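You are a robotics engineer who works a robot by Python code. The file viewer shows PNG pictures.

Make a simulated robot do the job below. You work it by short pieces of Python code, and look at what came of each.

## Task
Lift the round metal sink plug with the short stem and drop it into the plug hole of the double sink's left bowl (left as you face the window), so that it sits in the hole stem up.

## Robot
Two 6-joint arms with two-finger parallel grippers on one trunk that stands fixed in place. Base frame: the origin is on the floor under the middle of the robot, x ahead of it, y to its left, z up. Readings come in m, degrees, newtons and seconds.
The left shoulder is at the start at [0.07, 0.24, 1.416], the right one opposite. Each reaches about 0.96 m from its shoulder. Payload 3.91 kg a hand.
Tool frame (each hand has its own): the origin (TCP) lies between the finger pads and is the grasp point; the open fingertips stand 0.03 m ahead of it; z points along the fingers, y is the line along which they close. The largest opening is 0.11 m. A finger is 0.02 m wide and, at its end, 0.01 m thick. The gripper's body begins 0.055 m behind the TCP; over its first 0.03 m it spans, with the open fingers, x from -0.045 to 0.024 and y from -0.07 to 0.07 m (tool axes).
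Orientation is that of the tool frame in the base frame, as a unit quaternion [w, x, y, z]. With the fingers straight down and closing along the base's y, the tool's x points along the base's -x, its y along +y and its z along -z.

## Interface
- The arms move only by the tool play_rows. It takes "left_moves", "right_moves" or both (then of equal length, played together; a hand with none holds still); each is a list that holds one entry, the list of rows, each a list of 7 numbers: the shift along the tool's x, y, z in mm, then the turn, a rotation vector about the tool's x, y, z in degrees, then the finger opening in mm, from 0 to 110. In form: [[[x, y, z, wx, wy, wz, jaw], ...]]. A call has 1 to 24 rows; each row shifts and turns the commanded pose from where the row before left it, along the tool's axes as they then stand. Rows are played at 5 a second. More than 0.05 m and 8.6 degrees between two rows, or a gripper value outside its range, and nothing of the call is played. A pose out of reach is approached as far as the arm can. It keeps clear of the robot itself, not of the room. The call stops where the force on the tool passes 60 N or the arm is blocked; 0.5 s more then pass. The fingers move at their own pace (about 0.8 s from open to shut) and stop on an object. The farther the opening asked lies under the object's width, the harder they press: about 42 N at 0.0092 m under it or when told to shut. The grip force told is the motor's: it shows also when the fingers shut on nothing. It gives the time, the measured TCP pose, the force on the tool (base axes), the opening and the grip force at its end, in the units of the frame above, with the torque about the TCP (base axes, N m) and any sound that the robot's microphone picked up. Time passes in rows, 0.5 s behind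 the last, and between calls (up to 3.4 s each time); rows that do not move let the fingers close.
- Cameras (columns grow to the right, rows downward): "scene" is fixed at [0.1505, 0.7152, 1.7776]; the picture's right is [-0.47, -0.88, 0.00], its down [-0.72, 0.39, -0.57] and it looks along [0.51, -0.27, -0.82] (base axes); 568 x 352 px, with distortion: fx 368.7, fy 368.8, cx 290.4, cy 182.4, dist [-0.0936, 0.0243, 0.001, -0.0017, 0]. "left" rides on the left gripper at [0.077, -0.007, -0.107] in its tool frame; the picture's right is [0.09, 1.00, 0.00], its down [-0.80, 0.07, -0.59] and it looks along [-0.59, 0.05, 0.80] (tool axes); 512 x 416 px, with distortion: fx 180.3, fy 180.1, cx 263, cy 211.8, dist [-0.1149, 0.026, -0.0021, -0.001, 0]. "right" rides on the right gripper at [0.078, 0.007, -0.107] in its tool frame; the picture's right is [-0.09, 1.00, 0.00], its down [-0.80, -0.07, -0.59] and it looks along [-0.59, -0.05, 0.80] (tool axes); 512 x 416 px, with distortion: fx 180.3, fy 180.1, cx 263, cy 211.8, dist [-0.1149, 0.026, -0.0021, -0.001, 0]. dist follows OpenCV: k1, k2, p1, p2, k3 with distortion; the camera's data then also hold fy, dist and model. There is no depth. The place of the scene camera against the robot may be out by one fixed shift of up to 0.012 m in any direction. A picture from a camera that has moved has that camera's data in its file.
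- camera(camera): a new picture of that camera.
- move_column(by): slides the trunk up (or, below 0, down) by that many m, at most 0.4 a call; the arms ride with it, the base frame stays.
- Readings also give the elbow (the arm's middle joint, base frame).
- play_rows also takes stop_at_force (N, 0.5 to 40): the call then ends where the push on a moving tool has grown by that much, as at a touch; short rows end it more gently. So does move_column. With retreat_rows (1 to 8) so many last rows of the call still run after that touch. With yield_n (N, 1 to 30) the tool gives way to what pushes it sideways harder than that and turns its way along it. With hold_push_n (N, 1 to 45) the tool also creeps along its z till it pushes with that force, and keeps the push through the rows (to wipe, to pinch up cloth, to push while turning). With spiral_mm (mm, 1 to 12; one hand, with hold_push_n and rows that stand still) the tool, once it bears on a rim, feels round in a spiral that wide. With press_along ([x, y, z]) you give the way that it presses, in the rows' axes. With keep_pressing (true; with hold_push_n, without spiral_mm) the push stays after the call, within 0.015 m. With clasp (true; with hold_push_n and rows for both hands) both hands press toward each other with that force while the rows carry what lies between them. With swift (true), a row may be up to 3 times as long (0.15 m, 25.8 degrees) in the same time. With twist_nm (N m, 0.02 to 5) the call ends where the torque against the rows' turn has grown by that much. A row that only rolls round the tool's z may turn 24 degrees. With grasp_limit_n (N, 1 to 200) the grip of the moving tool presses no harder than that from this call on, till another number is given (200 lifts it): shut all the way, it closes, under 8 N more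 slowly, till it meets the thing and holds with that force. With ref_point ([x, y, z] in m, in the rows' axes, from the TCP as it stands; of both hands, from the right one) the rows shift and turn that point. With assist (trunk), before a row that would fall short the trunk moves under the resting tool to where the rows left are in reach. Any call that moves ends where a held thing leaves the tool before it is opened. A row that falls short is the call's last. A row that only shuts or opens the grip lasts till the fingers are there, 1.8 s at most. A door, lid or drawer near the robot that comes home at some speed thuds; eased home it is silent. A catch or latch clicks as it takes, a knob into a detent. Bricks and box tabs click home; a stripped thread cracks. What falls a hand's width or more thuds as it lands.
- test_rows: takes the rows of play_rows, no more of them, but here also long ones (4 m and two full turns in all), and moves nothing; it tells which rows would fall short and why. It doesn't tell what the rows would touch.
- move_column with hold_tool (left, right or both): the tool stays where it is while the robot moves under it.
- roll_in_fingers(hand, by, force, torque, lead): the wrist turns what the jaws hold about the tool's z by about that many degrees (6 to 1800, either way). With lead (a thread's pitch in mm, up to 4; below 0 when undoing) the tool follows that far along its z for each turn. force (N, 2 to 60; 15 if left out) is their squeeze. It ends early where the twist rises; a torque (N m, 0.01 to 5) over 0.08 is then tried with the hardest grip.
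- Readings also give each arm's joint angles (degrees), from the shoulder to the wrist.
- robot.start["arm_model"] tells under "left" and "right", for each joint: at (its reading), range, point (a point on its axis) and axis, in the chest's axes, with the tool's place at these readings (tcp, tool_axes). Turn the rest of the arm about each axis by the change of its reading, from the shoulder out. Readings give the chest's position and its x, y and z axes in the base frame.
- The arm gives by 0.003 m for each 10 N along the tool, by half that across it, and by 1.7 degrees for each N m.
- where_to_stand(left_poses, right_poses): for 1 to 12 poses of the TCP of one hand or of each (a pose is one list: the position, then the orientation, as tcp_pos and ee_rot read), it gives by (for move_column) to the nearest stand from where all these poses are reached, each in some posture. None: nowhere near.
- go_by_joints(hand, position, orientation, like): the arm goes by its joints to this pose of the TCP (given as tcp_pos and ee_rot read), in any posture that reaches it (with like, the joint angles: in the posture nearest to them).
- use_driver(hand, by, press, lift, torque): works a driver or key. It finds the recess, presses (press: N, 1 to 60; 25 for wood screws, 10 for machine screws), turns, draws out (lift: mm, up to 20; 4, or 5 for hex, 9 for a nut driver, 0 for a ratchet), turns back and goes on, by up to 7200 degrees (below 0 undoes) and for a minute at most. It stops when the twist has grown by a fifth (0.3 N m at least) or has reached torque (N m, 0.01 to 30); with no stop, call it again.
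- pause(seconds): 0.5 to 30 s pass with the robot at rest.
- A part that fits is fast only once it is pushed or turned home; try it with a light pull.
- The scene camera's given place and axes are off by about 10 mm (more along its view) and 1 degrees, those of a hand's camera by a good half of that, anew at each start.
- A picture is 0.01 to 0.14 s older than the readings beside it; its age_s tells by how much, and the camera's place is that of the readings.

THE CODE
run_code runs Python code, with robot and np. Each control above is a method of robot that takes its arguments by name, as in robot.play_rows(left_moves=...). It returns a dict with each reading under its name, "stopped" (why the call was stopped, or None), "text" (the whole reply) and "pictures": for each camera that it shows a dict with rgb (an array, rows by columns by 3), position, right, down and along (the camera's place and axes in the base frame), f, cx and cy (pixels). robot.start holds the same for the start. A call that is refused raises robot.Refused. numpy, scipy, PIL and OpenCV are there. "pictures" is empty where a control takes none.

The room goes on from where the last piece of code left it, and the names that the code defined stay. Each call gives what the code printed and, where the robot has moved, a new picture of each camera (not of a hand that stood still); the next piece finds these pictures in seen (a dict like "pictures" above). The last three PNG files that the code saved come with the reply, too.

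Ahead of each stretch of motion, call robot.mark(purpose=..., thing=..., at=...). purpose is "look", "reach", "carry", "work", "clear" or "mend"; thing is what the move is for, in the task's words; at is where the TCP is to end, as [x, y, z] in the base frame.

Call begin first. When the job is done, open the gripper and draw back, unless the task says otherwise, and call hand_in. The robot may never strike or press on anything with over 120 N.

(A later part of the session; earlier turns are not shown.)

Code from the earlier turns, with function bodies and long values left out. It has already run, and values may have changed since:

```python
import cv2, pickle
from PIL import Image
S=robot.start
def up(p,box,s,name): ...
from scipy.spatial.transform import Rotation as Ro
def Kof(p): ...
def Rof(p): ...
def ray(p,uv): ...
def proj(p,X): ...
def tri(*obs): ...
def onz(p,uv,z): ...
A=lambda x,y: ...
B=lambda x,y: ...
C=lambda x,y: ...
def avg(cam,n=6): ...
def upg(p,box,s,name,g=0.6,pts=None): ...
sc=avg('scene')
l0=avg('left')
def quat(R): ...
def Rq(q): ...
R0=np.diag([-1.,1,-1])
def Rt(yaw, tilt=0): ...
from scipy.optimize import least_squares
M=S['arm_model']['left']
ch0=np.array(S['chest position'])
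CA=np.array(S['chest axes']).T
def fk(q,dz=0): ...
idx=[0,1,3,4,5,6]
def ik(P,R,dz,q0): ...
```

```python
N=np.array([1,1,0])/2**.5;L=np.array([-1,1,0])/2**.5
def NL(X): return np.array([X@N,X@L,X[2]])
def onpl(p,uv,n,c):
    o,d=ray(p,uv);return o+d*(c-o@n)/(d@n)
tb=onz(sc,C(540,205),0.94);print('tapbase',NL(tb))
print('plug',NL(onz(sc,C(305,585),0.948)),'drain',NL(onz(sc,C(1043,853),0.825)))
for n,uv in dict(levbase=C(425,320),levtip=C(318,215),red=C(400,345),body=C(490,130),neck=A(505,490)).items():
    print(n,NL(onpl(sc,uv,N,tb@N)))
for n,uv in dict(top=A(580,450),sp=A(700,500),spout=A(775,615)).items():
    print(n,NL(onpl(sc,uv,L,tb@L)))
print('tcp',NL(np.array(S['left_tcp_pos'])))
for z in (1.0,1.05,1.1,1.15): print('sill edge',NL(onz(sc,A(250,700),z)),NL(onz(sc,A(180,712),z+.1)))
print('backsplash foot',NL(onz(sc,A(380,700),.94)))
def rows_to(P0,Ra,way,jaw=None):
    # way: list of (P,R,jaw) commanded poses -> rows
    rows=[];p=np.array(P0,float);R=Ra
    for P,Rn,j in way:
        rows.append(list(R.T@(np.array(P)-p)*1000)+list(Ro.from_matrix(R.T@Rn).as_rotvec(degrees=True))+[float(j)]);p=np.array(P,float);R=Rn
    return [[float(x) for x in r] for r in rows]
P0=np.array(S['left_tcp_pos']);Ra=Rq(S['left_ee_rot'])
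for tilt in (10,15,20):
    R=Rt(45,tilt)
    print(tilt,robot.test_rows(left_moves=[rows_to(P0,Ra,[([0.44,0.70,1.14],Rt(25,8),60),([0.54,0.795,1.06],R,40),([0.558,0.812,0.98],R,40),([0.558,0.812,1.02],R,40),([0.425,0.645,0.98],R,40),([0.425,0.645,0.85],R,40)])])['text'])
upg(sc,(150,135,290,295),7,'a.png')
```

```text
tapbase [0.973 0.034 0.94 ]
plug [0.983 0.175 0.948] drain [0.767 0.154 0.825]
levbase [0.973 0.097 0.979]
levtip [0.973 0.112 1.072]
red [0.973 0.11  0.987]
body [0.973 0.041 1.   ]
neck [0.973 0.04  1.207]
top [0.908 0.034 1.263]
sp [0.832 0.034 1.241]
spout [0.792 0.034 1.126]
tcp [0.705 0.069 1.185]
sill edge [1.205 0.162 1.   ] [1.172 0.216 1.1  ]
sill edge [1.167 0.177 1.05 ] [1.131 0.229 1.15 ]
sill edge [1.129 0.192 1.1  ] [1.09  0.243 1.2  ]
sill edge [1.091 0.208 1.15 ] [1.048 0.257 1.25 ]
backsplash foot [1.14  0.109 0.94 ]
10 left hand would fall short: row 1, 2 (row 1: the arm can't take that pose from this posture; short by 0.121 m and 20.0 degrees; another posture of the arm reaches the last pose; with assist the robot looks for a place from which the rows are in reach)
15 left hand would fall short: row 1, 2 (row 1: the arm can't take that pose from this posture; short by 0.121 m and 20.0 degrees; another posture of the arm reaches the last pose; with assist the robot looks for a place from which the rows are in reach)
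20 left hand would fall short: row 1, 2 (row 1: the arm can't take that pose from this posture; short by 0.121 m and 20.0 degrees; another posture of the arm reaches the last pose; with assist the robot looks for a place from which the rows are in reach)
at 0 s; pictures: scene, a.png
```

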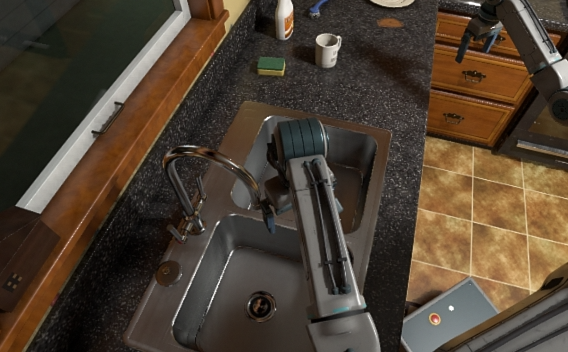

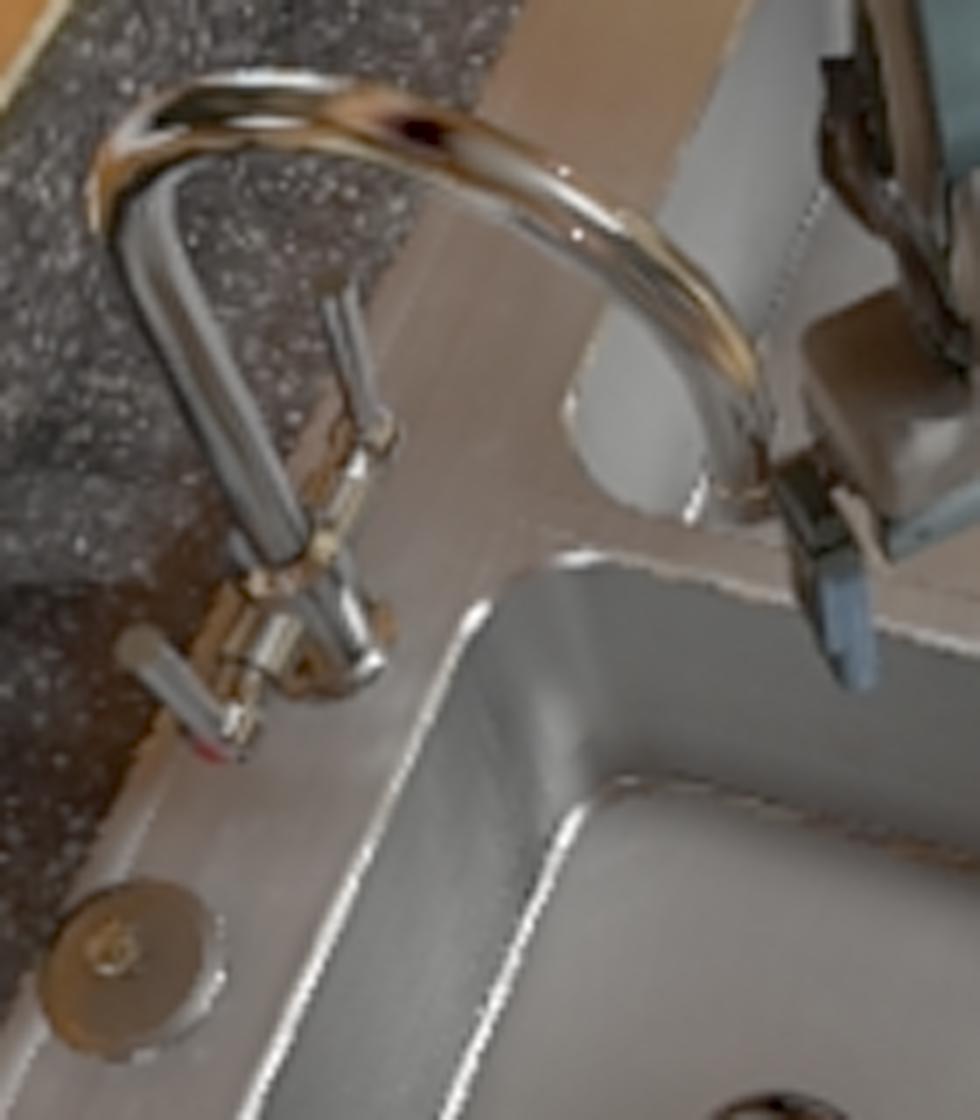

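```python
from scipy.spatial.transform import Slerp
def lin(Pa,Ra_,Pb,Rb,n,ja,jb):
    sl=Slerp([0,1],Ro.from_matrix([Ra_,Rb]))
    return [(np.array(Pa)+(np.array(Pb)-np.array(Pa))*s,sl(s).as_matrix(),ja+(jb-ja)*s) for s in np.arange(1,n+1)/n]
w=lin(P0,Ra,[0.44,0.70,1.14],Rt(25,8),8,110,60)
q=M['at']
for P,R,j in w:
    q,e=ik(P,R,0,q);print(P,q.round(0),round(e,1))
print(robot.test_rows(left_moves=[rows_to(P0,Ra,w)])['text'])
for yaw,tilt in ((0,25),(0,30),(10,25),(10,30),(15,30),(20,30),(20,35),(30,35)):
    R=Rt(yaw,tilt);z=R[:,2]
    G=np.array([0.566,0.82,0.957])-0.024*z;H=np.array([0.43,0.65,0.835])-0.024*z
    for dz in (0,-0.1):
        print(yaw,tilt,dz,[(ik(X,R,dz,M['at'])[0].round(0),round(ik(X,R,dz,M['at'])[1],1)) for X in (G,H)])
    w=lin(P0,Ra,[0.44,0.70,1.12],Rt(yaw*.6,tilt*.6),6,110,60)+[(G-0.08*z,R,40),(G,R,40),(G+[0,0,.03],R,40),(H+[0,0,.14],R,40),(H,R,40)]
    print('   ',robot.test_rows(left_moves=[rows_to(P0,Ra,w)])['text'])
```

```text
[0.449 0.566 1.179] [  3.  79.   0. 106.  79. -95.  18.] 0.0
[0.448 0.585 1.174] [ -8.  90.   0. 104.  87. -81.  20.] 0.2
[0.446 0.604 1.168] [ -9.  90.   0. 101.  87. -80.  21.] 4.8
[0.445 0.623 1.162] [-10.  90.   0.  98.  87. -78.  21.] 8.7
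[0.444 0.643 1.157] [-11.  90.   0.  95.  87. -77.  22.] 11.8
[0.443 0.662 1.151] [-12.  90.   0.  92.  87. -76.  22.] 14.1
[0.441 0.681 1.146] [-13.  90.   0.  90.  87. -74.  22.] 15.6
[0.44 0.7  1.14] [-14.  90.   0.  87.  88. -72.  22.] 16.3
left hand would fall short: row 3, 4, 5, 6, 7 (row 3: the arm can't take that pose from this posture; short by 0.021 m and 3.0 degrees; the last pose is in reach with the trunk moved by -0.25 m; with assist the robot looks for a place from which the rows are in reach)
0 25 0 [(array([ 35.,  52.,   0.,  29.,  60., -64., -50.]), np.float64(0.0)), (array([-17.,  54.,   0.,  78.,  65., -42., -15.]), np.float64(0.0))]
0 25 -0.1 [(array([ 31.,  59.,   0.,  45.,  63., -73., -39.]), np.float64(0.0)), (array([-32.,  76.,   0.,  91.,  74., -33.,   2.]), np.float64(0.0))]
    left hand would fall short: row 2, 3, 4, 5, 6, 7, 10 (row 2: the arm can't take that pose from this posture; short by 0.027 m and 2.0 degrees; another posture of the arm reaches the last pose; with assist the robot looks for a place from which the rows are in reach)
0 30 0 [(array([ 30.,  53.,   0.,  33.,  68., -60., -51.]), np.float64(0.0)), (array([-19.,  55.,   0.,  78.,  68., -35., -17.]), np.float64(0.0))]
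0 30 -0.1 [(array([ 26.,  61.,   0.,  48.,  70., -68., -39.]), np.float64(0.0)), (array([-38.,  79.,   0.,  92.,  74., -23.,   5.]), np.float64(0.0))]
    left hand would fall short: row 1, 2, 3, 4, 5, 6, 7, 10 (row 1: the arm can't take that pose from this posture; short by 0.003 m and 0.0 degrees; another posture of the arm reaches the last pose; with assist the robot looks for a place from which the rows are in reach)
10 25 0 [(array([ 30.,  52.,   0.,  36.,  58., -62., -34.]), np.float64(0.0)), (array([-17.,  54.,   0.,  80.,  55., -43.,   2.]), np.float64(0.0))]
10 25 -0.1 [(array([ 28.,  59.,   0.,  50.,  60., -71., -25.]), np.float64(0.0)), (array([-32.,  76.,   0.,  94.,  63., -35.,  21.]), np.float64(0.0))]
    left hand would fall short: row 2, 3, 4, 5, 6, 7, 10 (row 2: the arm can't take that pose from this posture; short by 0.027 m and 3.0 degrees; another posture of the arm reaches the last pose; with assist the robot looks for a place from which the rows are in reach)
10 30 0 [(array([ 25.,  54.,   0.,  41.,  64., -56., -34.]), np.float64(0.0)), (array([-20.,  54.,   0.,  81.,  55., -35.,   3.]), np.float64(0.0))]
10 30 -0.1 [(array([ 22.,  61.,   0.,  54.,  66., -64., -24.]), np.float64(0.0)), (array([-37.,  78.,   0.,  95.,  57., -26.,  30.]), np.float64(0.0))]
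    left hand would fall short: row 2, 3, 4, 5, 6, 7, 10 (row 2: the arm can't take that pose from this posture; short by 0.028 m and 3.0 degrees; another posture of the arm reaches the last pose; with assist the robot looks for a place from which the rows are in reach)
15 30 0 [(array([ 23.,  54.,   0.,  43.,  61., -55., -26.]), np.float64(0.0)), (array([-20.,  53.,   0.,  82.,  49., -36.,  13.]), np.float64(0.0))]
15 30 -0.1 [(array([ 20.,  62.,   0.,  56.,  64., -63., -16.]), np.float64(0.0)), (array([-36.,  77.,   0.,  96.,  50., -30.,  39.]), np.float64(0.0))]
    left hand would fall short: row 2, 3, 4, 5, 6, 7, 10 (row 2: the arm can't take that pose from this posture; short by 0.028 m and 3.0 degrees; another posture of the arm reaches the last pose; with assist the robot looks for a place from which the rows are in reach)
20 30 0 [(array([ 22.,  54.,   0.,  46.,  57., -54., -18.]), np.float64(0.0)), (array([-19.,  52.,   0.,  83.,  43., -38.,  22.]), np.float64(0.0))]
20 30 -0.1 [(array([ 20.,  61.,   0.,  58.,  60., -63.,  -9.]), np.float64(0.0)), (array([-34.,  75.,   0.,  97.,  46., -34.,  46.]), np.float64(0.0))]
    left hand would fall short: row 2, 3, 4, 5, 6, 7, 10 (row 2: the arm can't take that pose from this posture; short by 0.029 m and 4.0 degrees; another posture of the arm reaches the last pose; with assist the robot looks for a place from which the rows are in reach)
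20 35 0 [(array([ 17.,  55.,   0.,  49.,  61., -48., -17.]), np.float64(0.0)), (array([-22.,  52.,   0.,  84.,  38., -32.,  26.]), np.float64(0.0))]
20 35 -0.1 [(array([ 14.,  63.,   0.,  61.,  64., -55.,  -7.]), np.float64(0.0)), (array([-37.,  76.,   0.,  98.,  34., -28.,  58.]), np.float64(0.0))]
    left hand would fall short: row 1, 2, 3, 4, 5, 6, 7, 8, 10 (row 1: the arm can't take that pose from this posture; short by 0.005 m and 1.0 degrees; another posture of the arm reaches the last pose; with assist the robot looks for a place from which the rows are in reach)
30 35 0 [(array([ 16.,  54.,   0.,  53.,  51., -48.,   1.]), np.float64(0.0)), (array([-20.,  50.,   0.,  86.,  26., -38.,  42.]), np.float64(0.0))]
30 35 -0.1 [(array([ 14.,  63.,   0.,  64.,  55., -56.,   9.]), np.float64(0.0)), (array([-33.,  71.,   0., 100.,  29., -39.,  65.]), np.float64(0.0))]
    left hand would fall short: row 1, 2, 3, 4, 5, 6, 7, 8, 10 (row 1: the arm can't take that pose from this posture; short by 0.004 m and 1.0 degrees; another posture of the arm reaches the last pose; with assist the robot looks for a place from which the rows are in reach)
at 0 s; pictures: scene
```

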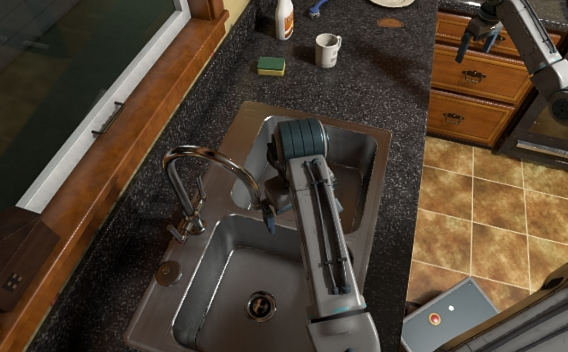

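```python
def tips(P,R,w):
    return np.array([P+R@np.array([x,s*(w/2+t),z]) for s in(-1,1) for x in(-.01,.01) for t in (0,.01) for z in (0.03,)]+[P+R@np.array([x,s*(w/2),z]) for s in(-1,1) for x in(-.01,.01) for z in (0.015,0,-0.015)])
upg(l0,(120,140,420,260),5,'a.png',pts=proj(l0,tips(P0,Ra,.11)))
upg(sc,(245,160,365,250),10,'b.png',pts=proj(sc,tips(P0,Ra,.11)))
upg(sc,(440,0,540,80),12,'c.png',pts=proj(sc,tips(np.array(S['right_tcp_pos']),Rq(S['right_ee_rot']),.11)))
for uv in ((590,270),(700,130),(700,450),(1255,350),(1200,130),(1130,510)): print(NL(onz(l0,A(*uv),.94)))
```

```text
[0.576 0.03  0.94 ]
[0.572 0.121 0.94 ]
[0.691 0.004 0.94 ]
[0.861 0.319 0.94 ]
[0.732 0.322 0.94 ]
[0.915 0.212 0.94 ]
at 0 s; pictures: a.png, b.png, c.png
```

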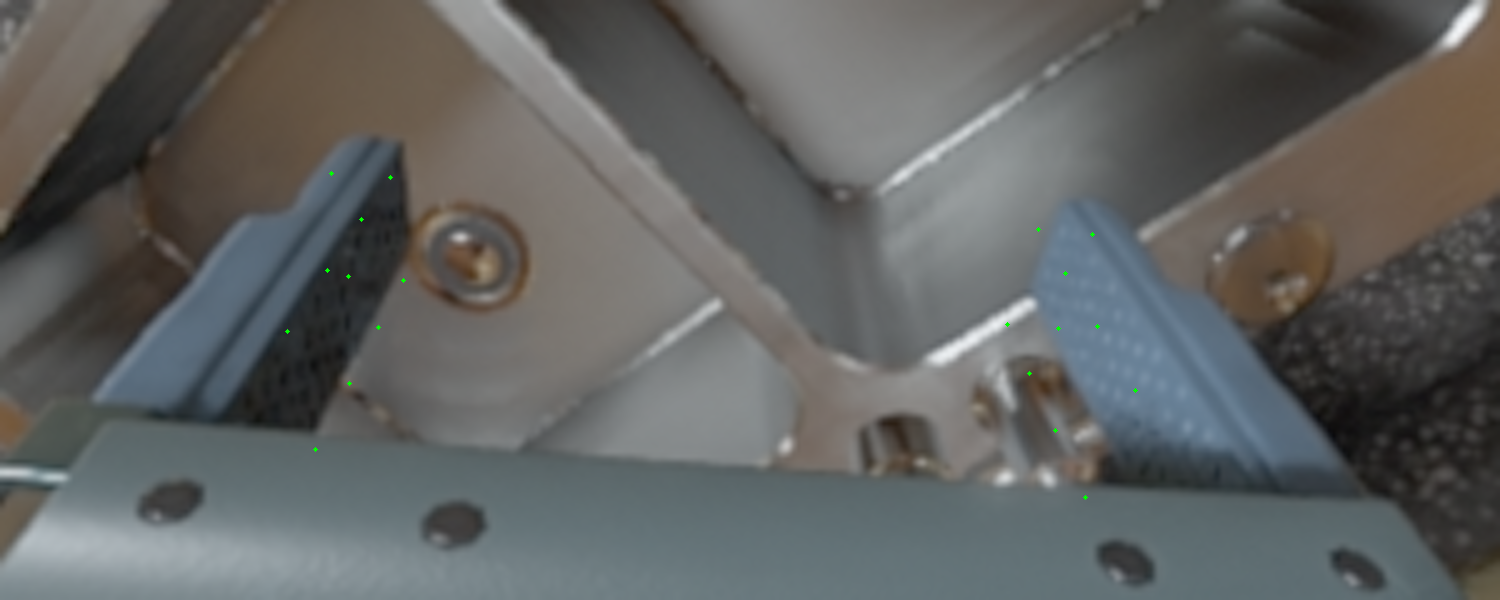

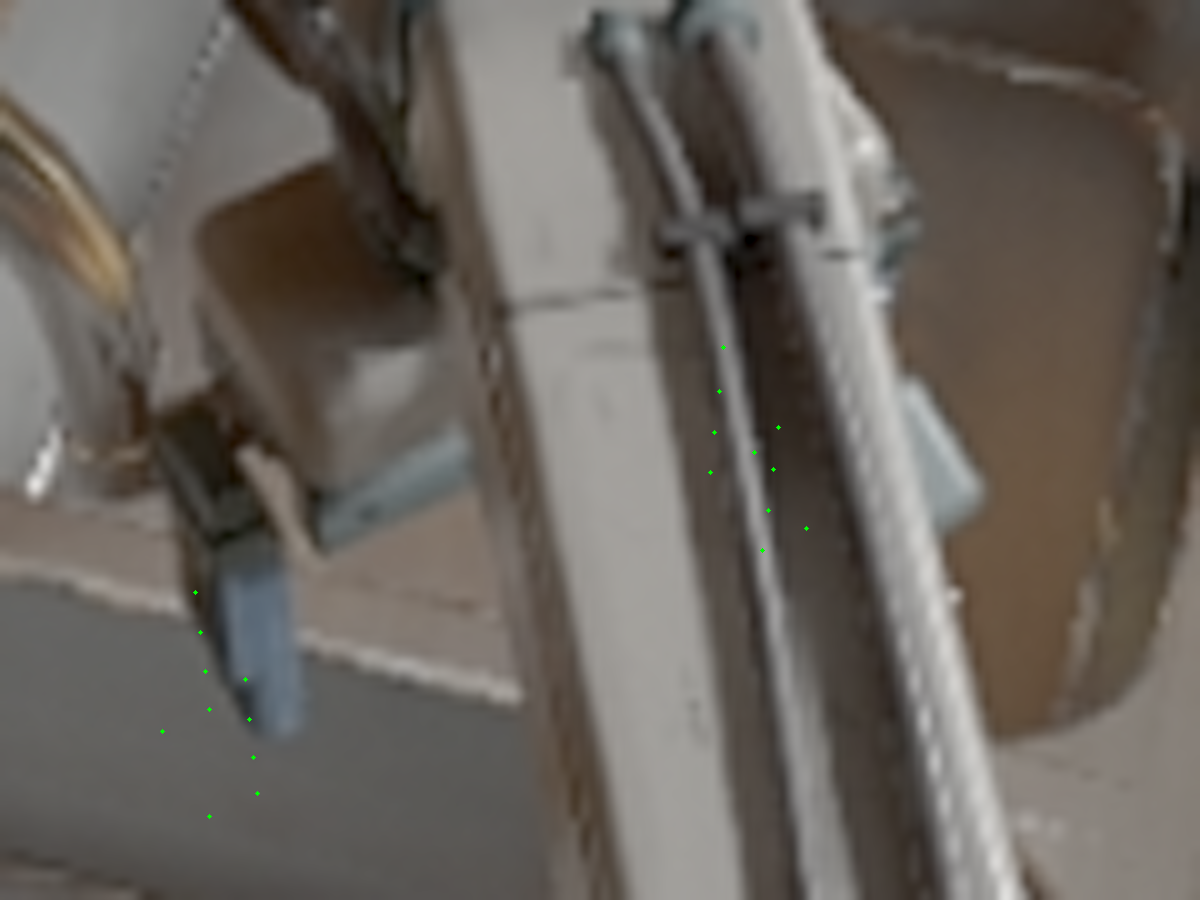

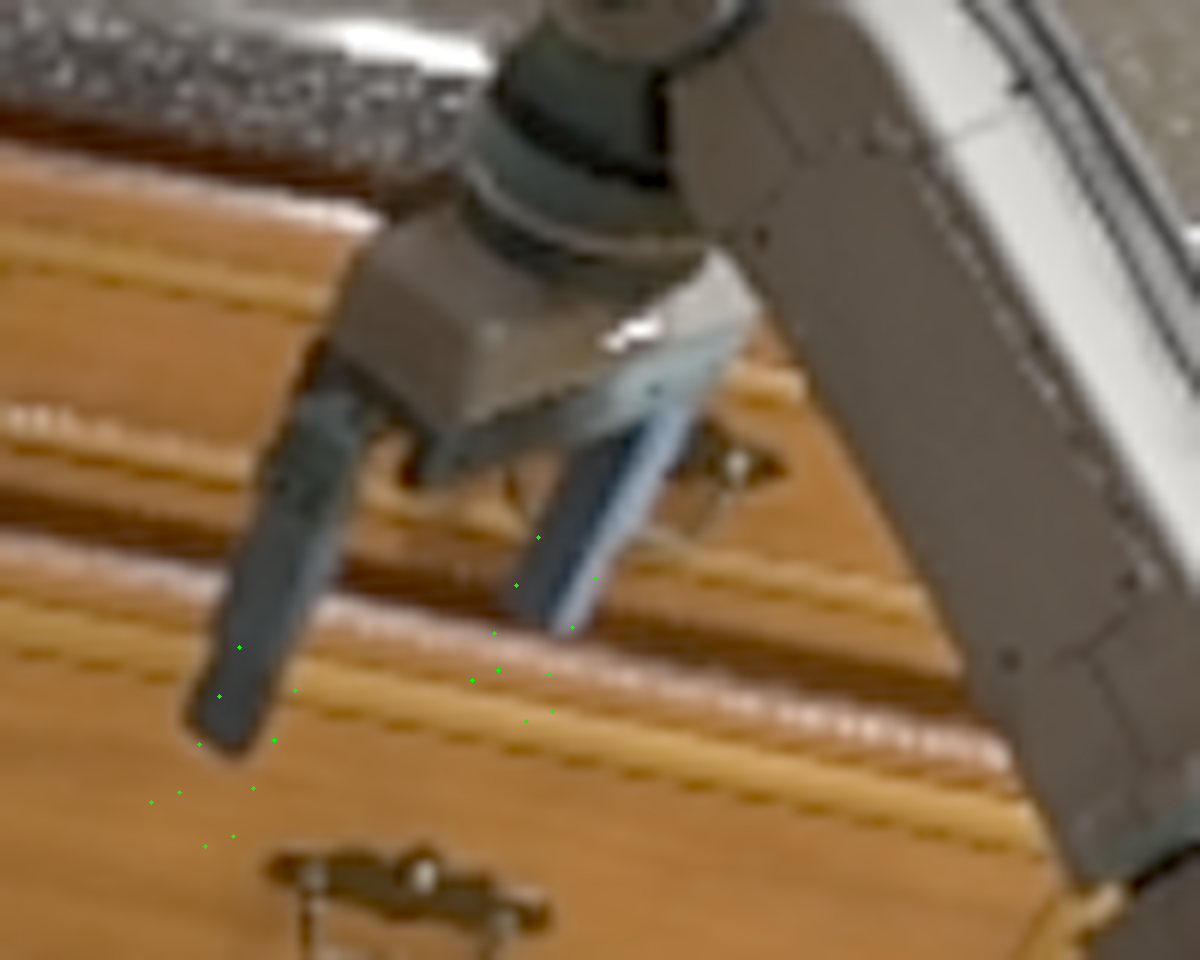

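```python
def bez(ctrl,s):
    c=[np.array(x,float) for x in ctrl]
    while len(c)>1: c=[a+(b-a)*s for a,b in zip(c,c[1:])]
    return c[0]
def ease(n): s=np.arange(1,n+1)/n;return 0.3*s+0.7*(3*s**2-2*s**3)
def fromNL(n,l,z): return n*N+l*L+np.array([0,0,z])
arch=[fromNL(.973,.04,z) for z in np.linspace(.94,1.17,12)]+[fromNL(.878+.095*np.cos(a),.045,1.17+.095*np.sin(a)) for a in np.linspace(0,np.pi,20)]+[fromNL(.783,.05,z) for z in (1.15,1.13)]
lever=[fromNL(.973,.11,z) for z in np.linspace(.98,1.075,10)]
boxes=[([-.012,-.07,-.055],[.012,.07,.03]),([-.045,-.07,-.085],[.024,.07,-.055]),([-.05,-.075,-.14],[.04,.075,-.085]),([-.06,-.05,-.24],[.1,.05,-.09])]
def clr(P,R,j,pts):
    x=(np.array(pts)-P)@R;out=[]
    for k,(lo,hi) in enumerate(boxes):
        lo=np.array(lo);hi=np.array(hi)
        if k==0: lo[1]=-j/2000-.015;hi[1]=-lo[1]
        out.append(np.linalg.norm(np.maximum(0,np.maximum(lo-x,x-hi)),axis=1).min())
    return min(out)
def check(w,q=None):
    q=M['at'] if q is None else q
    for P,R,j in w:
        q,e=ik(P,R,0,q);print(P,q.round(0),round(e,1),'arch %.3f lever %.3f'%(clr(P,R,j,arch)-.012,clr(P,R,j,lever)-.007))
ctrl=[list(P0)+[0,0,110],[0.44,0.575,1.09,1,2,90],[0.44,0.63,1.04,4,10,65],[0.455,0.715,1.03,5,18,45]]
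w1=[(c[:3],Rt(c[3],c[4]),c[5]) for c in [bez(ctrl,s) for s in ease(12)]]
Rg=Rt(5,28);G=np.array([0.566,0.82,0.957])-0.022*Rg[:,2]
w2=lin(w1[-1][0],w1[-1][1],G-0.045*Rg[:,2],Rg,6,45,36)+lin(G-0.045*Rg[:,2],Rg,G,Rg,3,36,36)
check(w1+w2)
print(robot.test_rows(left_moves=[rows_to(P0,Ra,w1+w2)])['text'])
```

```text
[0.449 0.55  1.174] [   6.   74.    0.  107.   76. -100.   17.] 0.0 arch 0.027 lever 0.213
[0.447 0.556 1.157] [  2.  75.   0. 106.  76. -96.  16.] 0.0 arch 0.024 lever 0.207
[0.446 0.565 1.137] [ -2.  77.   0. 105.  76. -90.  16.] 0.0 arch 0.019 lever 0.200
[0.444 0.577 1.115] [ -7.  79.   0. 104.  77. -83.  15.] 0.0 arch 0.015 lever 0.191
[0.443 0.592 1.094] [-12.  81.   0. 102.  78. -76.  14.] 0.0 arch 0.015 lever 0.175
[0.443 0.61  1.076] [-16.  83.   0.  99.  79. -69.  12.] 0.0 arch 0.017 lever 0.161
[0.444 0.629 1.06 ] [-19.  84.   0.  96.  80. -62.  10.] 0.0 arch 0.016 lever 0.149
[0.446 0.65  1.048] [-21.  84.   0.  93.  81. -58.   8.] 0.0 arch 0.020 lever 0.140
[0.448 0.671 1.04 ] [-21.  83.   0.  90.  81. -55.   5.] 0.0 arch 0.025 lever 0.134
[0.451 0.69  1.034] [-21.  81.   0.  87.  82. -53.   1.] 0.0 arch 0.034 lever 0.132
[0.453 0.705 1.031] [-19.  80.   0.  84.  83. -53.  -2.] 0.0 arch 0.044 lever 0.129
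[0.455 0.715 1.03 ] [-18.  79.   0.  82.  83. -52.  -4.] 0.0 arch 0.052 lever 0.128
[0.468 0.732 1.028] [-11.  74.   0.  78.  79. -56.  -8.] 0.0 arch 0.062 lever 0.115
[0.482 0.749 1.025] [ -4.  70.   0.  73.  77. -59. -13.] 0.0 arch 0.076 lever 0.101
[0.495 0.766 1.023] [  1.  66.   0.  67.  75. -61. -18.] 0.0 arch 0.091 lever 0.085
[0.508 0.783 1.021] [  7.  64.   0.  62.  73. -61. -23.] 0.0 arch 0.107 lever 0.070
[0.521 0.8   1.018] [ 13.  61.   0.  55.  71. -62. -29.] 0.0 arch 0.105 lever 0.055
[0.535 0.817 1.016] [ 20.  59.   0.  48.  69. -62. -34.] 0.0 arch 0.098 lever 0.046
[0.542 0.818 1.003] [ 23.  57.   0.  44.  67. -62. -37.] 0.0 arch 0.092 lever 0.039
[0.549 0.818 0.99 ] [ 26.  55.   0.  40.  65. -61. -40.] 0.0 arch 0.085 lever 0.035
[0.556 0.819 0.976] [ 30.  53.   0.  35.  63. -60. -43.] 0.0 arch 0.079 lever 0.029
every row is in reach
at 0 s; pictures: scene
```

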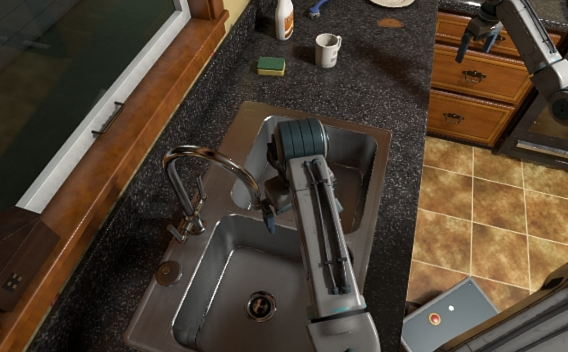

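```python
def corr(p,x):
    q=dict(p);R=Rof(p);R2=R@Ro.from_rotvec(x[3:6]).as_matrix()
    q['position']=np.array(p['position'])+R@x[:3];q['right'],q['down'],q['along']=R2.T;return q
def Z(box,s): return lambda x,y:(box[0]+(x+.5)/s-.5,box[1]+(y+.5)/s-.5)
Za=Z((120,140),5);Zb=Z((245,160),10);Zc=Z((440,0),12)
PR=np.array(S['right_tcp_pos']);RR=Rq(S['right_ee_rot'])
known=[('s',sc,P0+Ra@[0,.06,.03],Zb(265,715),1.5),('s',sc,PR+RR@[0,.06,.03],Zc(220,735),1.5),('s',sc,PR+RR@[0,-.06,.03],Zc(545,615),1.5),
('h',l0,P0+Ra@[.008,-.055,.03],Za(402,143),1.5),('h',l0,P0+Ra@[.008,.055,.03],Za(1060,203),1.5),('h',l0,P0+Ra@[-.008,-.055,.03],Za(411,232),1.5),('h',l0,P0+Ra@[-.008,.055,.03],Za(1032,285),1.5)]
tracks={'drain':[('s',sc,C(1043,853)),('h',l0,B(625,465))],'disc':[('s',sc,C(305,585)),('h',l0,B(897,778))],'knob':[('s',sc,C(288,560)),('h',l0,B(907,795))],
'c1':[('s',sc,A(372,1020)),('h',l0,B(1180,655))],'c3':[('s',sc,A(1172,394)),('h',l0,A(268,617))],'spout':[('s',sc,Zb(110,470)),('h',l0,Za(895,428))],
'fl':[('s',sc,C(850,380)),('h',l0,B(560,718))],'b2':[('s',sc,A(525,1010)),('h',l0,B(1075,545))]}
sig=np.r_[.008,.008,.012,[np.radians(.9)]*3,.005,.005,.006,[np.radians(.55)]*3]
def BA(tracks,known,extra=None,show=True):
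    ks=list(tracks);X0=np.array([tri(*[(o[1],o[2]) for o in tracks[k]])[0] for k in ks])
    def f(x):
        c={'s':x[:6],'h':x[6:12]};r=[x[:12]/sig];X=x[12:].reshape(-1,3);cache={}
        def cam(t,p):
            if id(p) not in cache: cache[id(p)]=corr(p,c[t])
            return cache[id(p)]
        for t,p,P,uv,s in known: r.append((proj(cam(t,p),P)[0]-uv)/s)
        for k,P in zip(ks,X):
            for o in tracks[k]: r.append((proj(cam(o[0],o[1]),P)[0]-o[2])/(o[3] if len(o)>3 else 0.8))
        if extra: r.append(extra(dict(zip(ks,X))))
        return np.concatenate(r)
    s=least_squares(f,np.r_[np.zeros(12),X0.ravel()],loss='soft_l1',x_scale=.005)
    X=dict(zip(ks,s.x[12:].reshape(-1,3)))
    if show:
        print('scene',s.x[:3]*1000,np.degrees(s.x[3:6]),'hand',s.x[6:9]*1000,np.degrees(s.x[9:12]));print(s.fun.round(1))
        for k in ks: print(k,X[k]*1000,NL(X[k]))
    return s.x[:6],s.x[6:12],X
cs,chh,X=BA(tracks,known,lambda X:np.array([(X['c1'][2]-X['c3'][2])/.002]))
scc=corr(sc,cs);zc=X['c1'][2]
tb=onz(scc,C(540,205),zc);print('tapbase',NL(tb))
for n,uv in dict(levbase=C(425,320),levtip=C(318,215),red=C(400,345),body=C(490,130),neck=A(505,490)).items():
    print(n,NL(onpl(scc,uv,N,tb@N)))
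for n,uv in dict(top=A(580,450),sp=A(700,500),spout=A(775,615)).items():
    print(n,NL(onpl(scc,uv,L,tb@L)))
```

```text
scene [-7.856  0.495 -1.409] [-0.883 -0.034  0.339] hand [-3.143  4.103  3.568] [-0.737  0.125 -0.518]
[-1.   0.1 -0.1 -1.  -0.   0.4 -0.6  0.8  0.6 -1.3  0.2 -0.9 -0.5 -0.9  0.1  0.  -0.2 -0.3 -0.   0.1 -0.1  0.1  0.  -0.2 -0.  -0.3  0.4  0.2  0.2  0.4  0.1
  0.2 -0.   0.2  0.1  0.1 -0.   0.2 -0.2 -0.4 -0.  -0.5  0.2  0.2  0.1  0.2  0.   0.4 -0.1  0.2 -0.1 -0.2  0.  -0.2 -0.  -0.  -0.  -0.   0. ]
drain [446.597 662.871 742.753] [0.785 0.153 0.743]
disc [578.471 837.575 915.854] [1.001 0.183 0.916]
knob [581.052 837.592 931.356] [1.003 0.181 0.931]
c1 [474.67  978.644 916.661] [1.028 0.356 0.917]
c3 [688.559  75.183 916.648] [ 0.54  -0.434  0.917]
spout [ 535.562  600.867 1106.905] [0.804 0.046 1.107]
fl [640.411 649.648 751.278] [0.912 0.007 0.751]
b2 [427.091 872.273 917.477] [0.919 0.315 0.917]
tapbase [0.986 0.041 0.917]
levbase [0.986 0.106 0.958]
levtip [0.986 0.12  1.054]
red [0.986 0.118 0.967]
body [0.986 0.047 0.978]
neck [0.986 0.043 1.19 ]
top [0.915 0.041 1.254]
sp [0.839 0.041 1.231]
spout [0.8   0.041 1.111]
at 0 s; pictures: none, as the robot has not moved
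```

```python
arch=[fromNL(.986,.045,z) for z in np.linspace(.92,1.16,12)]+[fromNL(.892+.094*np.cos(a),.046,1.16+.094*np.sin(a)) for a in np.linspace(0,np.pi,20)]+[fromNL(.798,.048,z) for z in (1.14,1.12,1.105)]
lever=[fromNL(.986,.12,z) for z in np.linspace(.96,1.055,10)]
for yaw,tilt in ((5,28),(10,28),(12,30),(15,32)):
    ctrl=[list(P0)+[0,0,110],[0.435,0.575,1.08,1,2,90],[0.435,0.635,1.02,yaw*.7,10,65],[0.465,0.725,1.01,yaw,18,45]]
    w1=[(c[:3],Rt(c[3],c[4]),c[5]) for c in [bez(ctrl,s) for s in ease(11)]]
    Rg=Rt(yaw,tilt);G=np.array([0.581,0.838,0.937])-0.022*Rg[:,2];H=np.array([.447,.663,.76])-0.022*Rg[:,2]
    w2=lin(w1[-1][0],w1[-1][1],G-0.045*Rg[:,2],Rg,3,45,36)+[(G,Rg,36),(G+[-.01,-.01,.03],Rg,15),(H+[0.03,0.05,.2],Rg,15),(H+[0,0,.08],Rg,15),(H,Rg,15)]
    print(yaw,tilt);check(w1[3::2]+w2)
    print(robot.test_rows(left_moves=[rows_to(P0,Ra,w1+w2)])['text'])
```

```text
5 28
[0.441 0.584 1.098] [-10.  80.   0. 103.  77. -79.  14.] 0.0 arch 0.029 lever 0.202
[0.442 0.624 1.052] [-16.  79.   0.  96.  76. -67.  10.] 0.0 arch 0.030 lever 0.165
[0.45  0.672 1.023] [-15.  75.   0.  88.  75. -61.   2.] 0.0 arch 0.034 lever 0.137
[0.461 0.713 1.012] [-11.  72.   0.  80.  75. -59.  -6.] 0.0 arch 0.046 lever 0.124
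[0.493 0.762 1.005] [  3.  64.   0.  66.  72. -62. -19.] 0.0 arch 0.079 lever 0.091
[0.521 0.799 1.001] [ 15.  59.   0.  53.  68. -63. -30.] 0.0 arch 0.108 lever 0.059
[0.55  0.835 0.996] [ 31.  55.   0.  34.  64. -62. -44.] 0.0 arch 0.091 lever 0.035
[0.571 0.837 0.956] [ 50.  49.   0.   6.  57. -53. -60.] 3.5 arch 0.073 lever 0.016
[0.561 0.827 0.986] [ 33.  53.   0.  32.  62. -61. -45.] 0.0 arch 0.078 lever 0.027
[0.467 0.712 0.979] [-16.  70.   0.  80.  77. -42.  -8.] 0.0 arch 0.059 lever 0.124
[0.437 0.662 0.859] [-14.  53.   0.  76.  62. -40. -10.] 0.0 arch 0.122 lever 0.171
[0.437 0.662 0.779] [ -6.  44.   0.  61.  63. -38. -25.] 0.0 arch 0.160 lever 0.190
every row is in reach
10 28
[0.441 0.584 1.098] [-10.  80.   0. 103.  77. -79.  15.] 0.0 arch 0.029 lever 0.203
[0.442 0.624 1.052] [-16.  79.   0.  97.  76. -67.  12.] 0.0 arch 0.028 lever 0.167
[0.45  0.672 1.023] [-15.  75.   0.  88.  74. -62.   7.] 0.0 arch 0.029 lever 0.142
[0.461 0.713 1.012] [-11.  71.   0.  80.  73. -59.   0.] 0.0 arch 0.044 lever 0.128
[0.493 0.761 1.005] [  2.  64.   0.  68.  69. -62. -12.] 0.0 arch 0.080 lever 0.092
[0.522 0.797 1.001] [ 14.  59.   0.  55.  66. -62. -22.] 0.0 arch 0.102 lever 0.056
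[0.55  0.833 0.996] [ 28.  55.   0.  38.  62. -60. -35.] 0.0 arch 0.085 lever 0.033
[0.571 0.836 0.956] [ 45.  49.   0.  13.  56. -54. -51.] 0.0 arch 0.068 lever 0.011
[0.561 0.826 0.986] [ 31.  53.   0.  36.  60. -59. -36.] 0.0 arch 0.073 lever 0.022
[0.467 0.711 0.979] [-17.  70.   0.  81.  72. -42.   2.] 0.0 arch 0.055 lever 0.126
[0.437 0.661 0.859] [-15.  53.   0.  77.  57. -40.  -1.] 0.0 arch 0.118 lever 0.177
[0.437 0.661 0.779] [ -7.  43.   0.  63.  57. -37. -16.] 0.0 arch 0.155 lever 0.194
every row is in reach
12 30
[0.441 0.584 1.098] [-10.  80.   0. 103.  77. -79.  16.] 0.0 arch 0.029 lever 0.203
[0.442 0.624 1.052] [-16.  79.   0.  97.  75. -68.  13.] 0.0 arch 0.028 lever 0.167
[0.45  0.672 1.023] [-15.  75.   0.  88.  74. -62.   8.] 0.0 arch 0.027 lever 0.143
[0.461 0.713 1.012] [-11.  71.   0.  81.  73. -59.   3.] 0.0 arch 0.044 lever 0.130
[0.493 0.76  1.005] [  1.  64.   0.  69.  69. -60.  -9.] 0.0 arch 0.079 lever 0.092
[0.52  0.796 1.   ] [ 12.  60.   0.  57.  66. -60. -19.] 0.0 arch 0.102 lever 0.056
[0.548 0.831 0.995] [ 25.  55.   0.  41.  64. -57. -32.] 0.0 arch 0.086 lever 0.032
[0.57  0.836 0.956] [ 39.  50.   0.  21.  59. -53. -45.] 0.0 arch 0.068 lever 0.012
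[0.56  0.826 0.986] [ 28.  54.   0.  39.  62. -57. -33.] 0.0 arch 0.073 lever 0.023
[0.466 0.711 0.979] [-19.  70.   0.  82.  70. -39.   6.] 0.0 arch 0.055 lever 0.126
[0.436 0.661 0.859] [-16.  53.   0.  78.  55. -38.   3.] 0.0 arch 0.123 lever 0.182
[0.436 0.661 0.779] [ -8.  43.   0.  63.  56. -34. -13.] 0.0 arch 0.162 lever 0.200
every row is in reach
15 32
[0.441 0.584 1.098] [-10.  80.   0. 103.  77. -79.  16.] 0.0 arch 0.029 lever 0.203
[0.442 0.624 1.052] [-16.  79.   0.  97.  75. -68.  15.] 0.0 arch 0.027 lever 0.168
[0.45  0.672 1.023] [-15.  75.   0.  89.  73. -62.  11.] 0.0 arch 0.025 lever 0.146
[0.461 0.713 1.012] [-11.  71.   0.  81.  71. -60.   6.] 0.0 arch 0.044 lever 0.131
[0.492 0.76  1.005] [  0.  65.   0.  70.  68. -59.  -4.] 0.0 arch 0.079 lever 0.092
[0.519 0.794 0.999] [ 10.  60.   0.  59.  66. -57. -14.] 0.0 arch 0.102 lever 0.055
[0.547 0.829 0.994] [ 21.  56.   0.  45.  65. -54. -26.] 0.0 arch 0.086 lever 0.032
[0.57  0.835 0.956] [ 34.  50.   0.  27.  61. -51. -38.] 0.0 arch 0.068 lever 0.012
[0.56  0.825 0.986] [ 24.  54.   0.  42.  62. -54. -28.] 0.0 arch 0.073 lever 0.024
[0.466 0.71  0.979] [-20.  71.   0.  84.  66. -36.  13.] 0.0 arch 0.055 lever 0.128
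[0.436 0.66  0.859] [-17.  53.   0.  79.  50. -35.   9.] 0.0 arch 0.127 lever 0.189
[0.436 0.66  0.779] [ -9.  42.   0.  64.  52. -31.  -7.] 0.0 arch 0.168 lever 0.206
every row is in reach
at 0 s; pictures: scene
```

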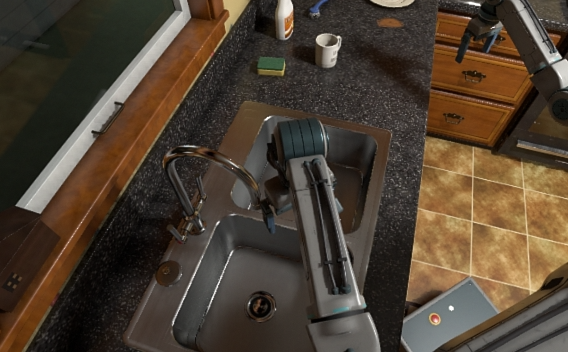

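```python
ctrl=[list(P0)+[0,0,110],[0.433,0.575,1.075,0,2,90],[0.435,0.635,1.025,2,9,65],[0.485,0.745,1.03,3,19,45]]
w1=[(c[:3],Rt(c[3],c[4]),c[5]) for c in [bez(ctrl,s) for s in ease(12)]]
check(w1)
t=robot.test_rows(left_moves=[rows_to(P0,Ra,w1)]);print(t['text'])
cmd=[P0,Ra]
def play(w,**kw):
    global cmd,last
    last=robot.play_rows(left_moves=[rows_to(cmd[0],cmd[1],w)],**kw);cmd=[np.array(w[-1][0]),w[-1][1]];print(last['text']);return last
if 'every row' in t['text']:
    robot.mark(purpose='reach',thing='sink plug',at=[0.571,0.837,0.956])
    r1=play(w1)
    l1=avg('left');s1=avg('scene')
    upg(l1,(0,0,512,300),3,'a.png');upg(s1,(100,100,400,352),5,'b.png')
```

```text
[0.448 0.55  1.172] [   6.   74.    0.  107.   76. -100.   17.] 0.0 arch 0.040 lever 0.232
[0.445 0.556 1.153] [  1.  76.   0. 107.  76. -94.  16.] 0.0 arch 0.037 lever 0.225
[0.443 0.566 1.13 ] [ -4.  78.   0. 105.  77. -88.  15.] 0.0 arch 0.031 lever 0.216
[0.441 0.579 1.106] [ -8.  79.   0. 104.  77. -82.  14.] 0.0 arch 0.028 lever 0.207
[0.44  0.595 1.084] [-12.  80.   0. 101.  77. -76.  12.] 0.0 arch 0.027 lever 0.189
[0.442 0.615 1.064] [-14.  79.   0.  98.  76. -71.   9.] 0.0 arch 0.028 lever 0.171
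[0.447 0.638 1.049] [-14.  78.   0.  94.  76. -68.   6.] 0.0 arch 0.026 lever 0.153
[0.454 0.664 1.039] [-13.  76.   0.  89.  76. -66.   1.] 0.0 arch 0.026 lever 0.137
[0.462 0.689 1.033] [-10.  73.   0.  84.  75. -64.  -4.] 0.0 arch 0.029 lever 0.124
[0.471 0.713 1.03 ] [ -7.  71.   0.  79.  75. -64.  -8.] 0.0 arch 0.040 lever 0.116
[0.479 0.732 1.03 ] [ -3.  69.   0.  75.  75. -64. -13.] 0.0 arch 0.054 lever 0.108
[0.485 0.745 1.03 ] [ -1.  68.   0.  72.  75. -64. -15.] 0.0 arch 0.064 lever 0.101
every row is in reach
t: 4.0
left_tcp_pos: [0.4812, 0.7441, 1.033]
left_ee_rot: [0.166, -0.025, 0.986, 0.004]
left_contact_force: [0.9, 0.0, 0.0]
left_ft_torque: [-0.01, 0.05, 0.04]
left_width: 0.0448
left_grip_force: 0.1
left_joint angles: [-4.5, 70.9, 0.0, 74.1, 77.3, -61.8, -13.9]
left_elbow: [0.0807, 0.6287, 1.2796]
right_tcp_pos: [0.7258, -0.239, 1.1021]
right_ee_rot: [0.0, 0.0, 1.0, -0.001]
right_contact_force: [-0.1, -0.1, 1.1]
right_ft_torque: [-0.02, 0.0, 0.0]
right_width: 0.1101
right_grip_force: 0.0
right_joint angles: [48.0, 0.1, 0.0, 67.6, 0.1, -115.5, 0.0]
right_elbow: [0.3876, -0.2402, 1.1576]
left joints allow a turn about the tool's z of: [150.0, -180.0]
trunk travel left (down, up): [-0.911, 0.029]
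chest position: [0.0045, 0.0025, 1.4147]
chest axes: [[1.0, 0.0, -0.0028], [0.0, 1.0, -0.0018], [0.0028, 0.0018, 1.0]]
at 4 s; pictures: scene, left, a.png, b.png
```

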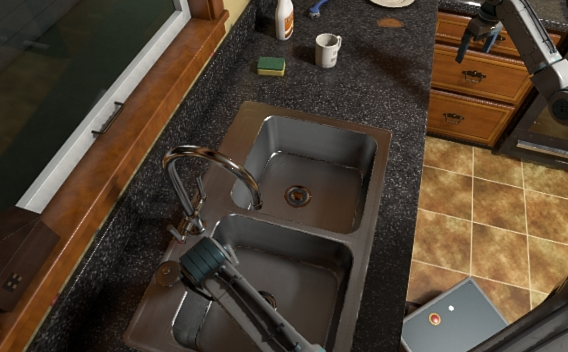

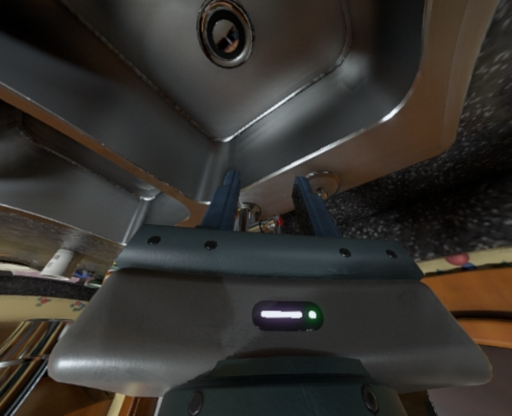

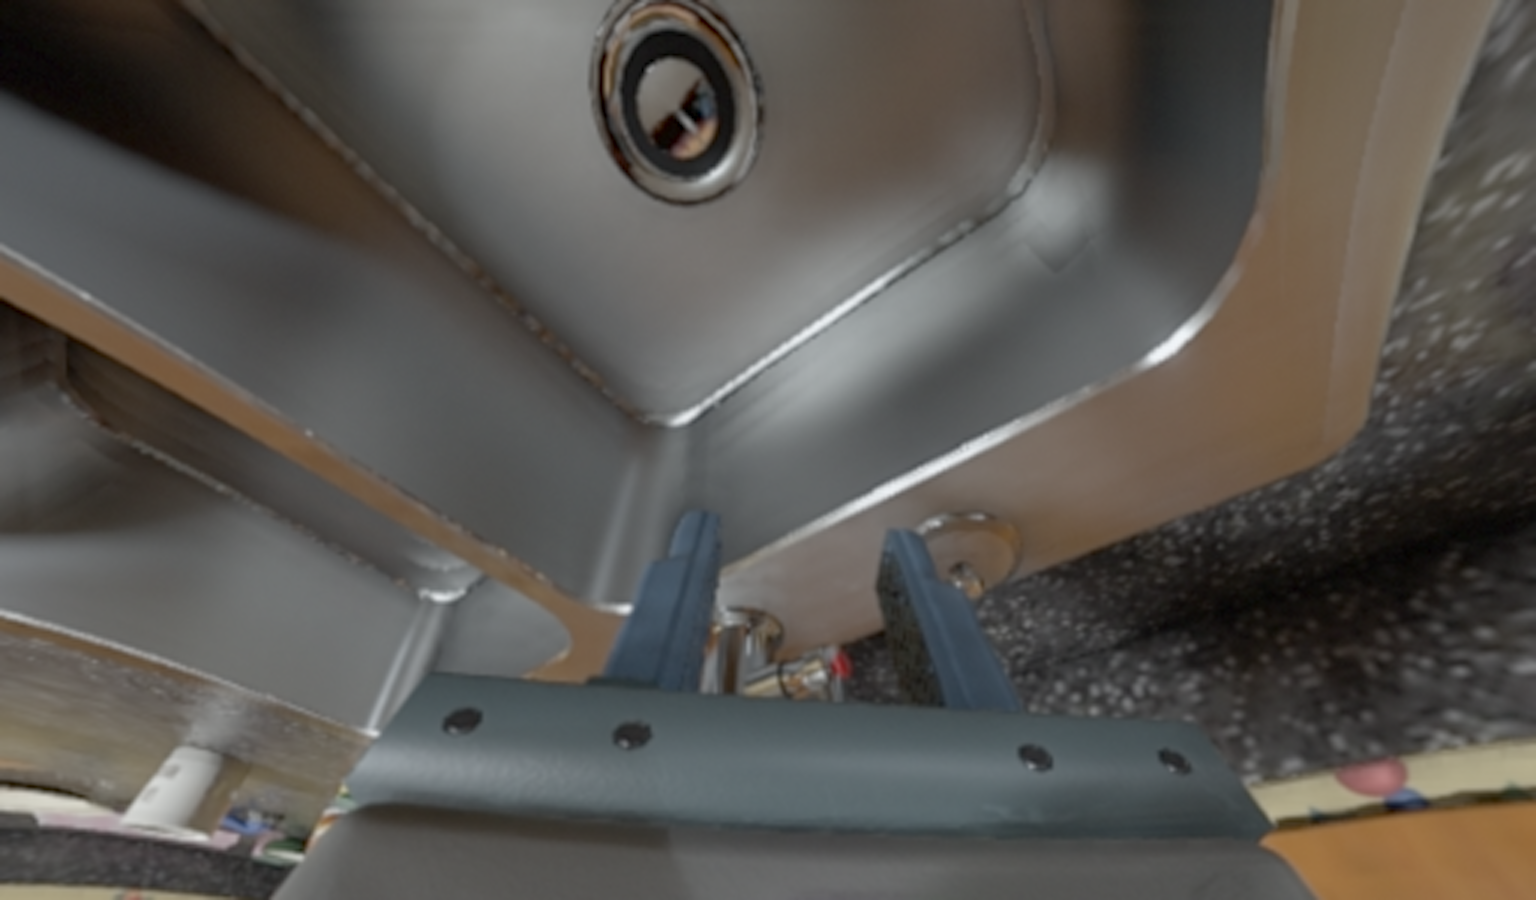

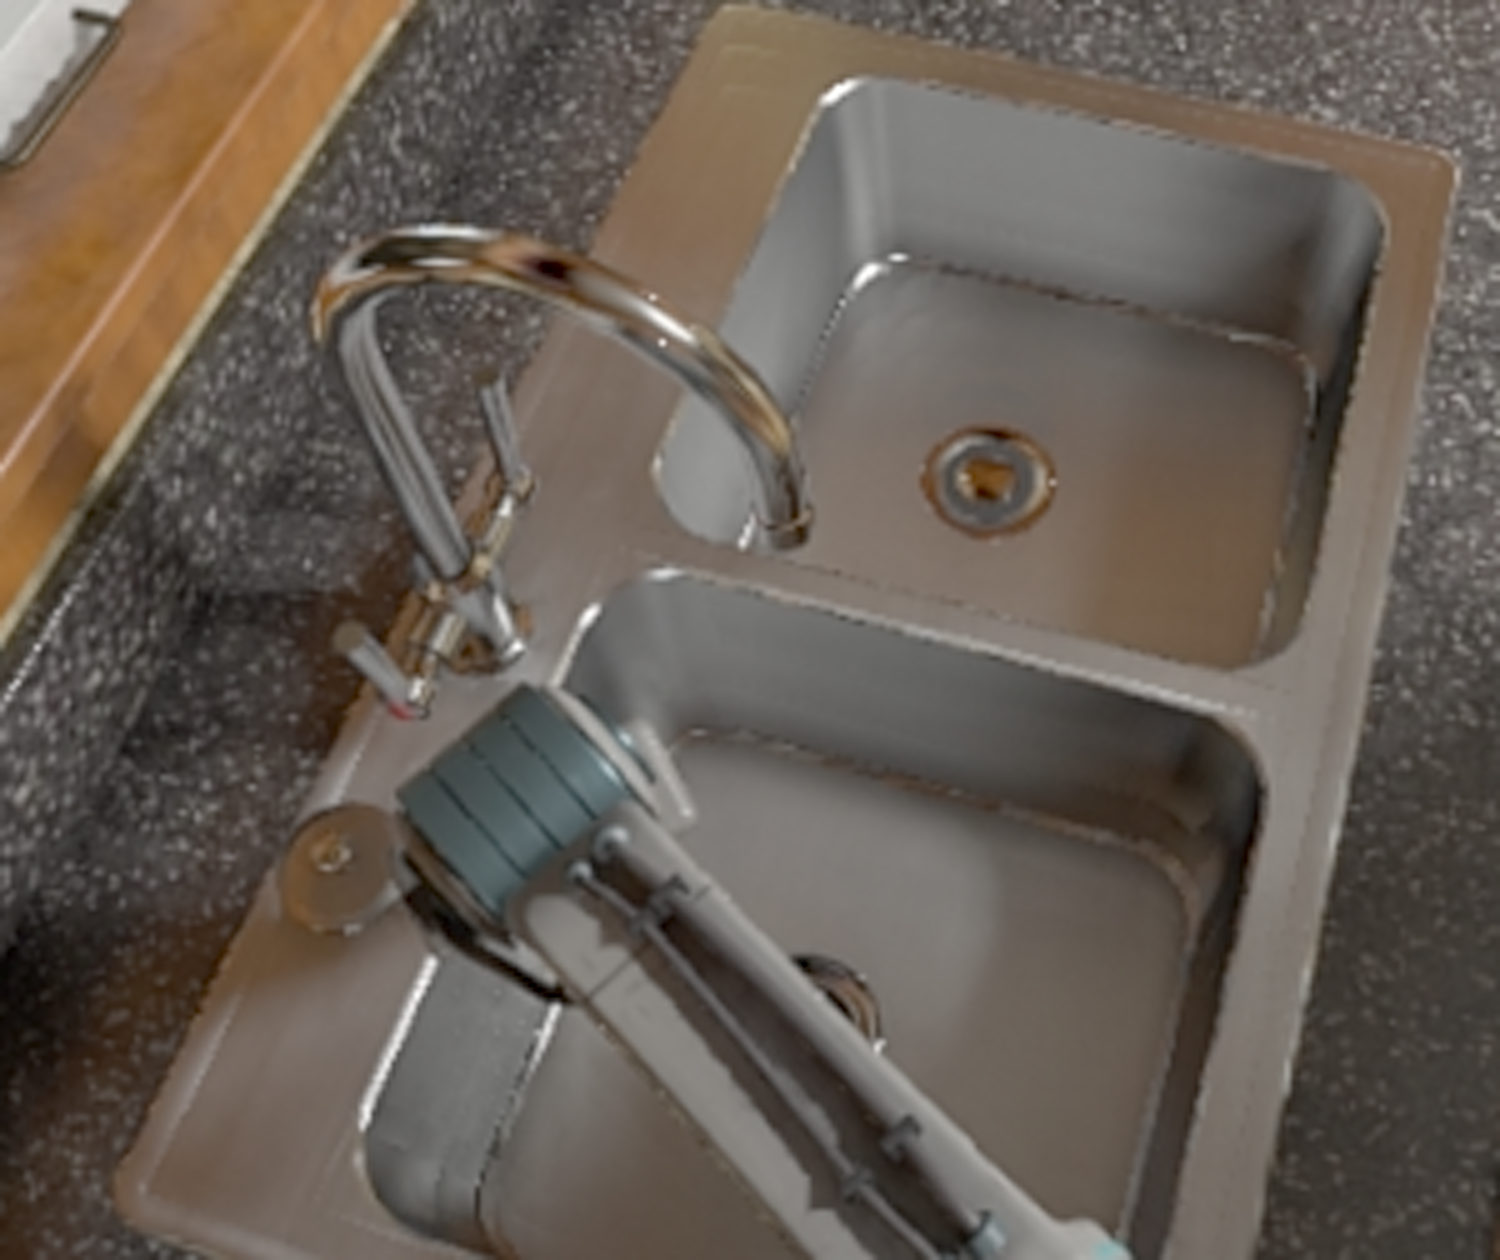

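```python
Tc_R=Ra.T@Rof(l0);Tc_p=Ra.T@(l0['position']-P0)
def toolpose(p):
    U,_,V=np.linalg.svd(Rof(p)@Tc_R.T);R=U@V;return p['position']-R@Tc_p,R
print(toolpose(l1)[0]*1000, seen['left']['position']*1000, l1['position']*1000)
print(robot.camera(camera='left')['text'])
upg(l1,(185,0,270,80),12,'a.png');upg(l1,(225,160,355,240),10,'b.png');upg(l0,(275,85,340,145),16,'c.png')
```

```text
[ 480.736  743.095 1032.098] [ 373.4  731.  1107.2] [ 373.4  731.  1107.2]
taken
at 4 s; pictures: a.png, b.png, c.png
```

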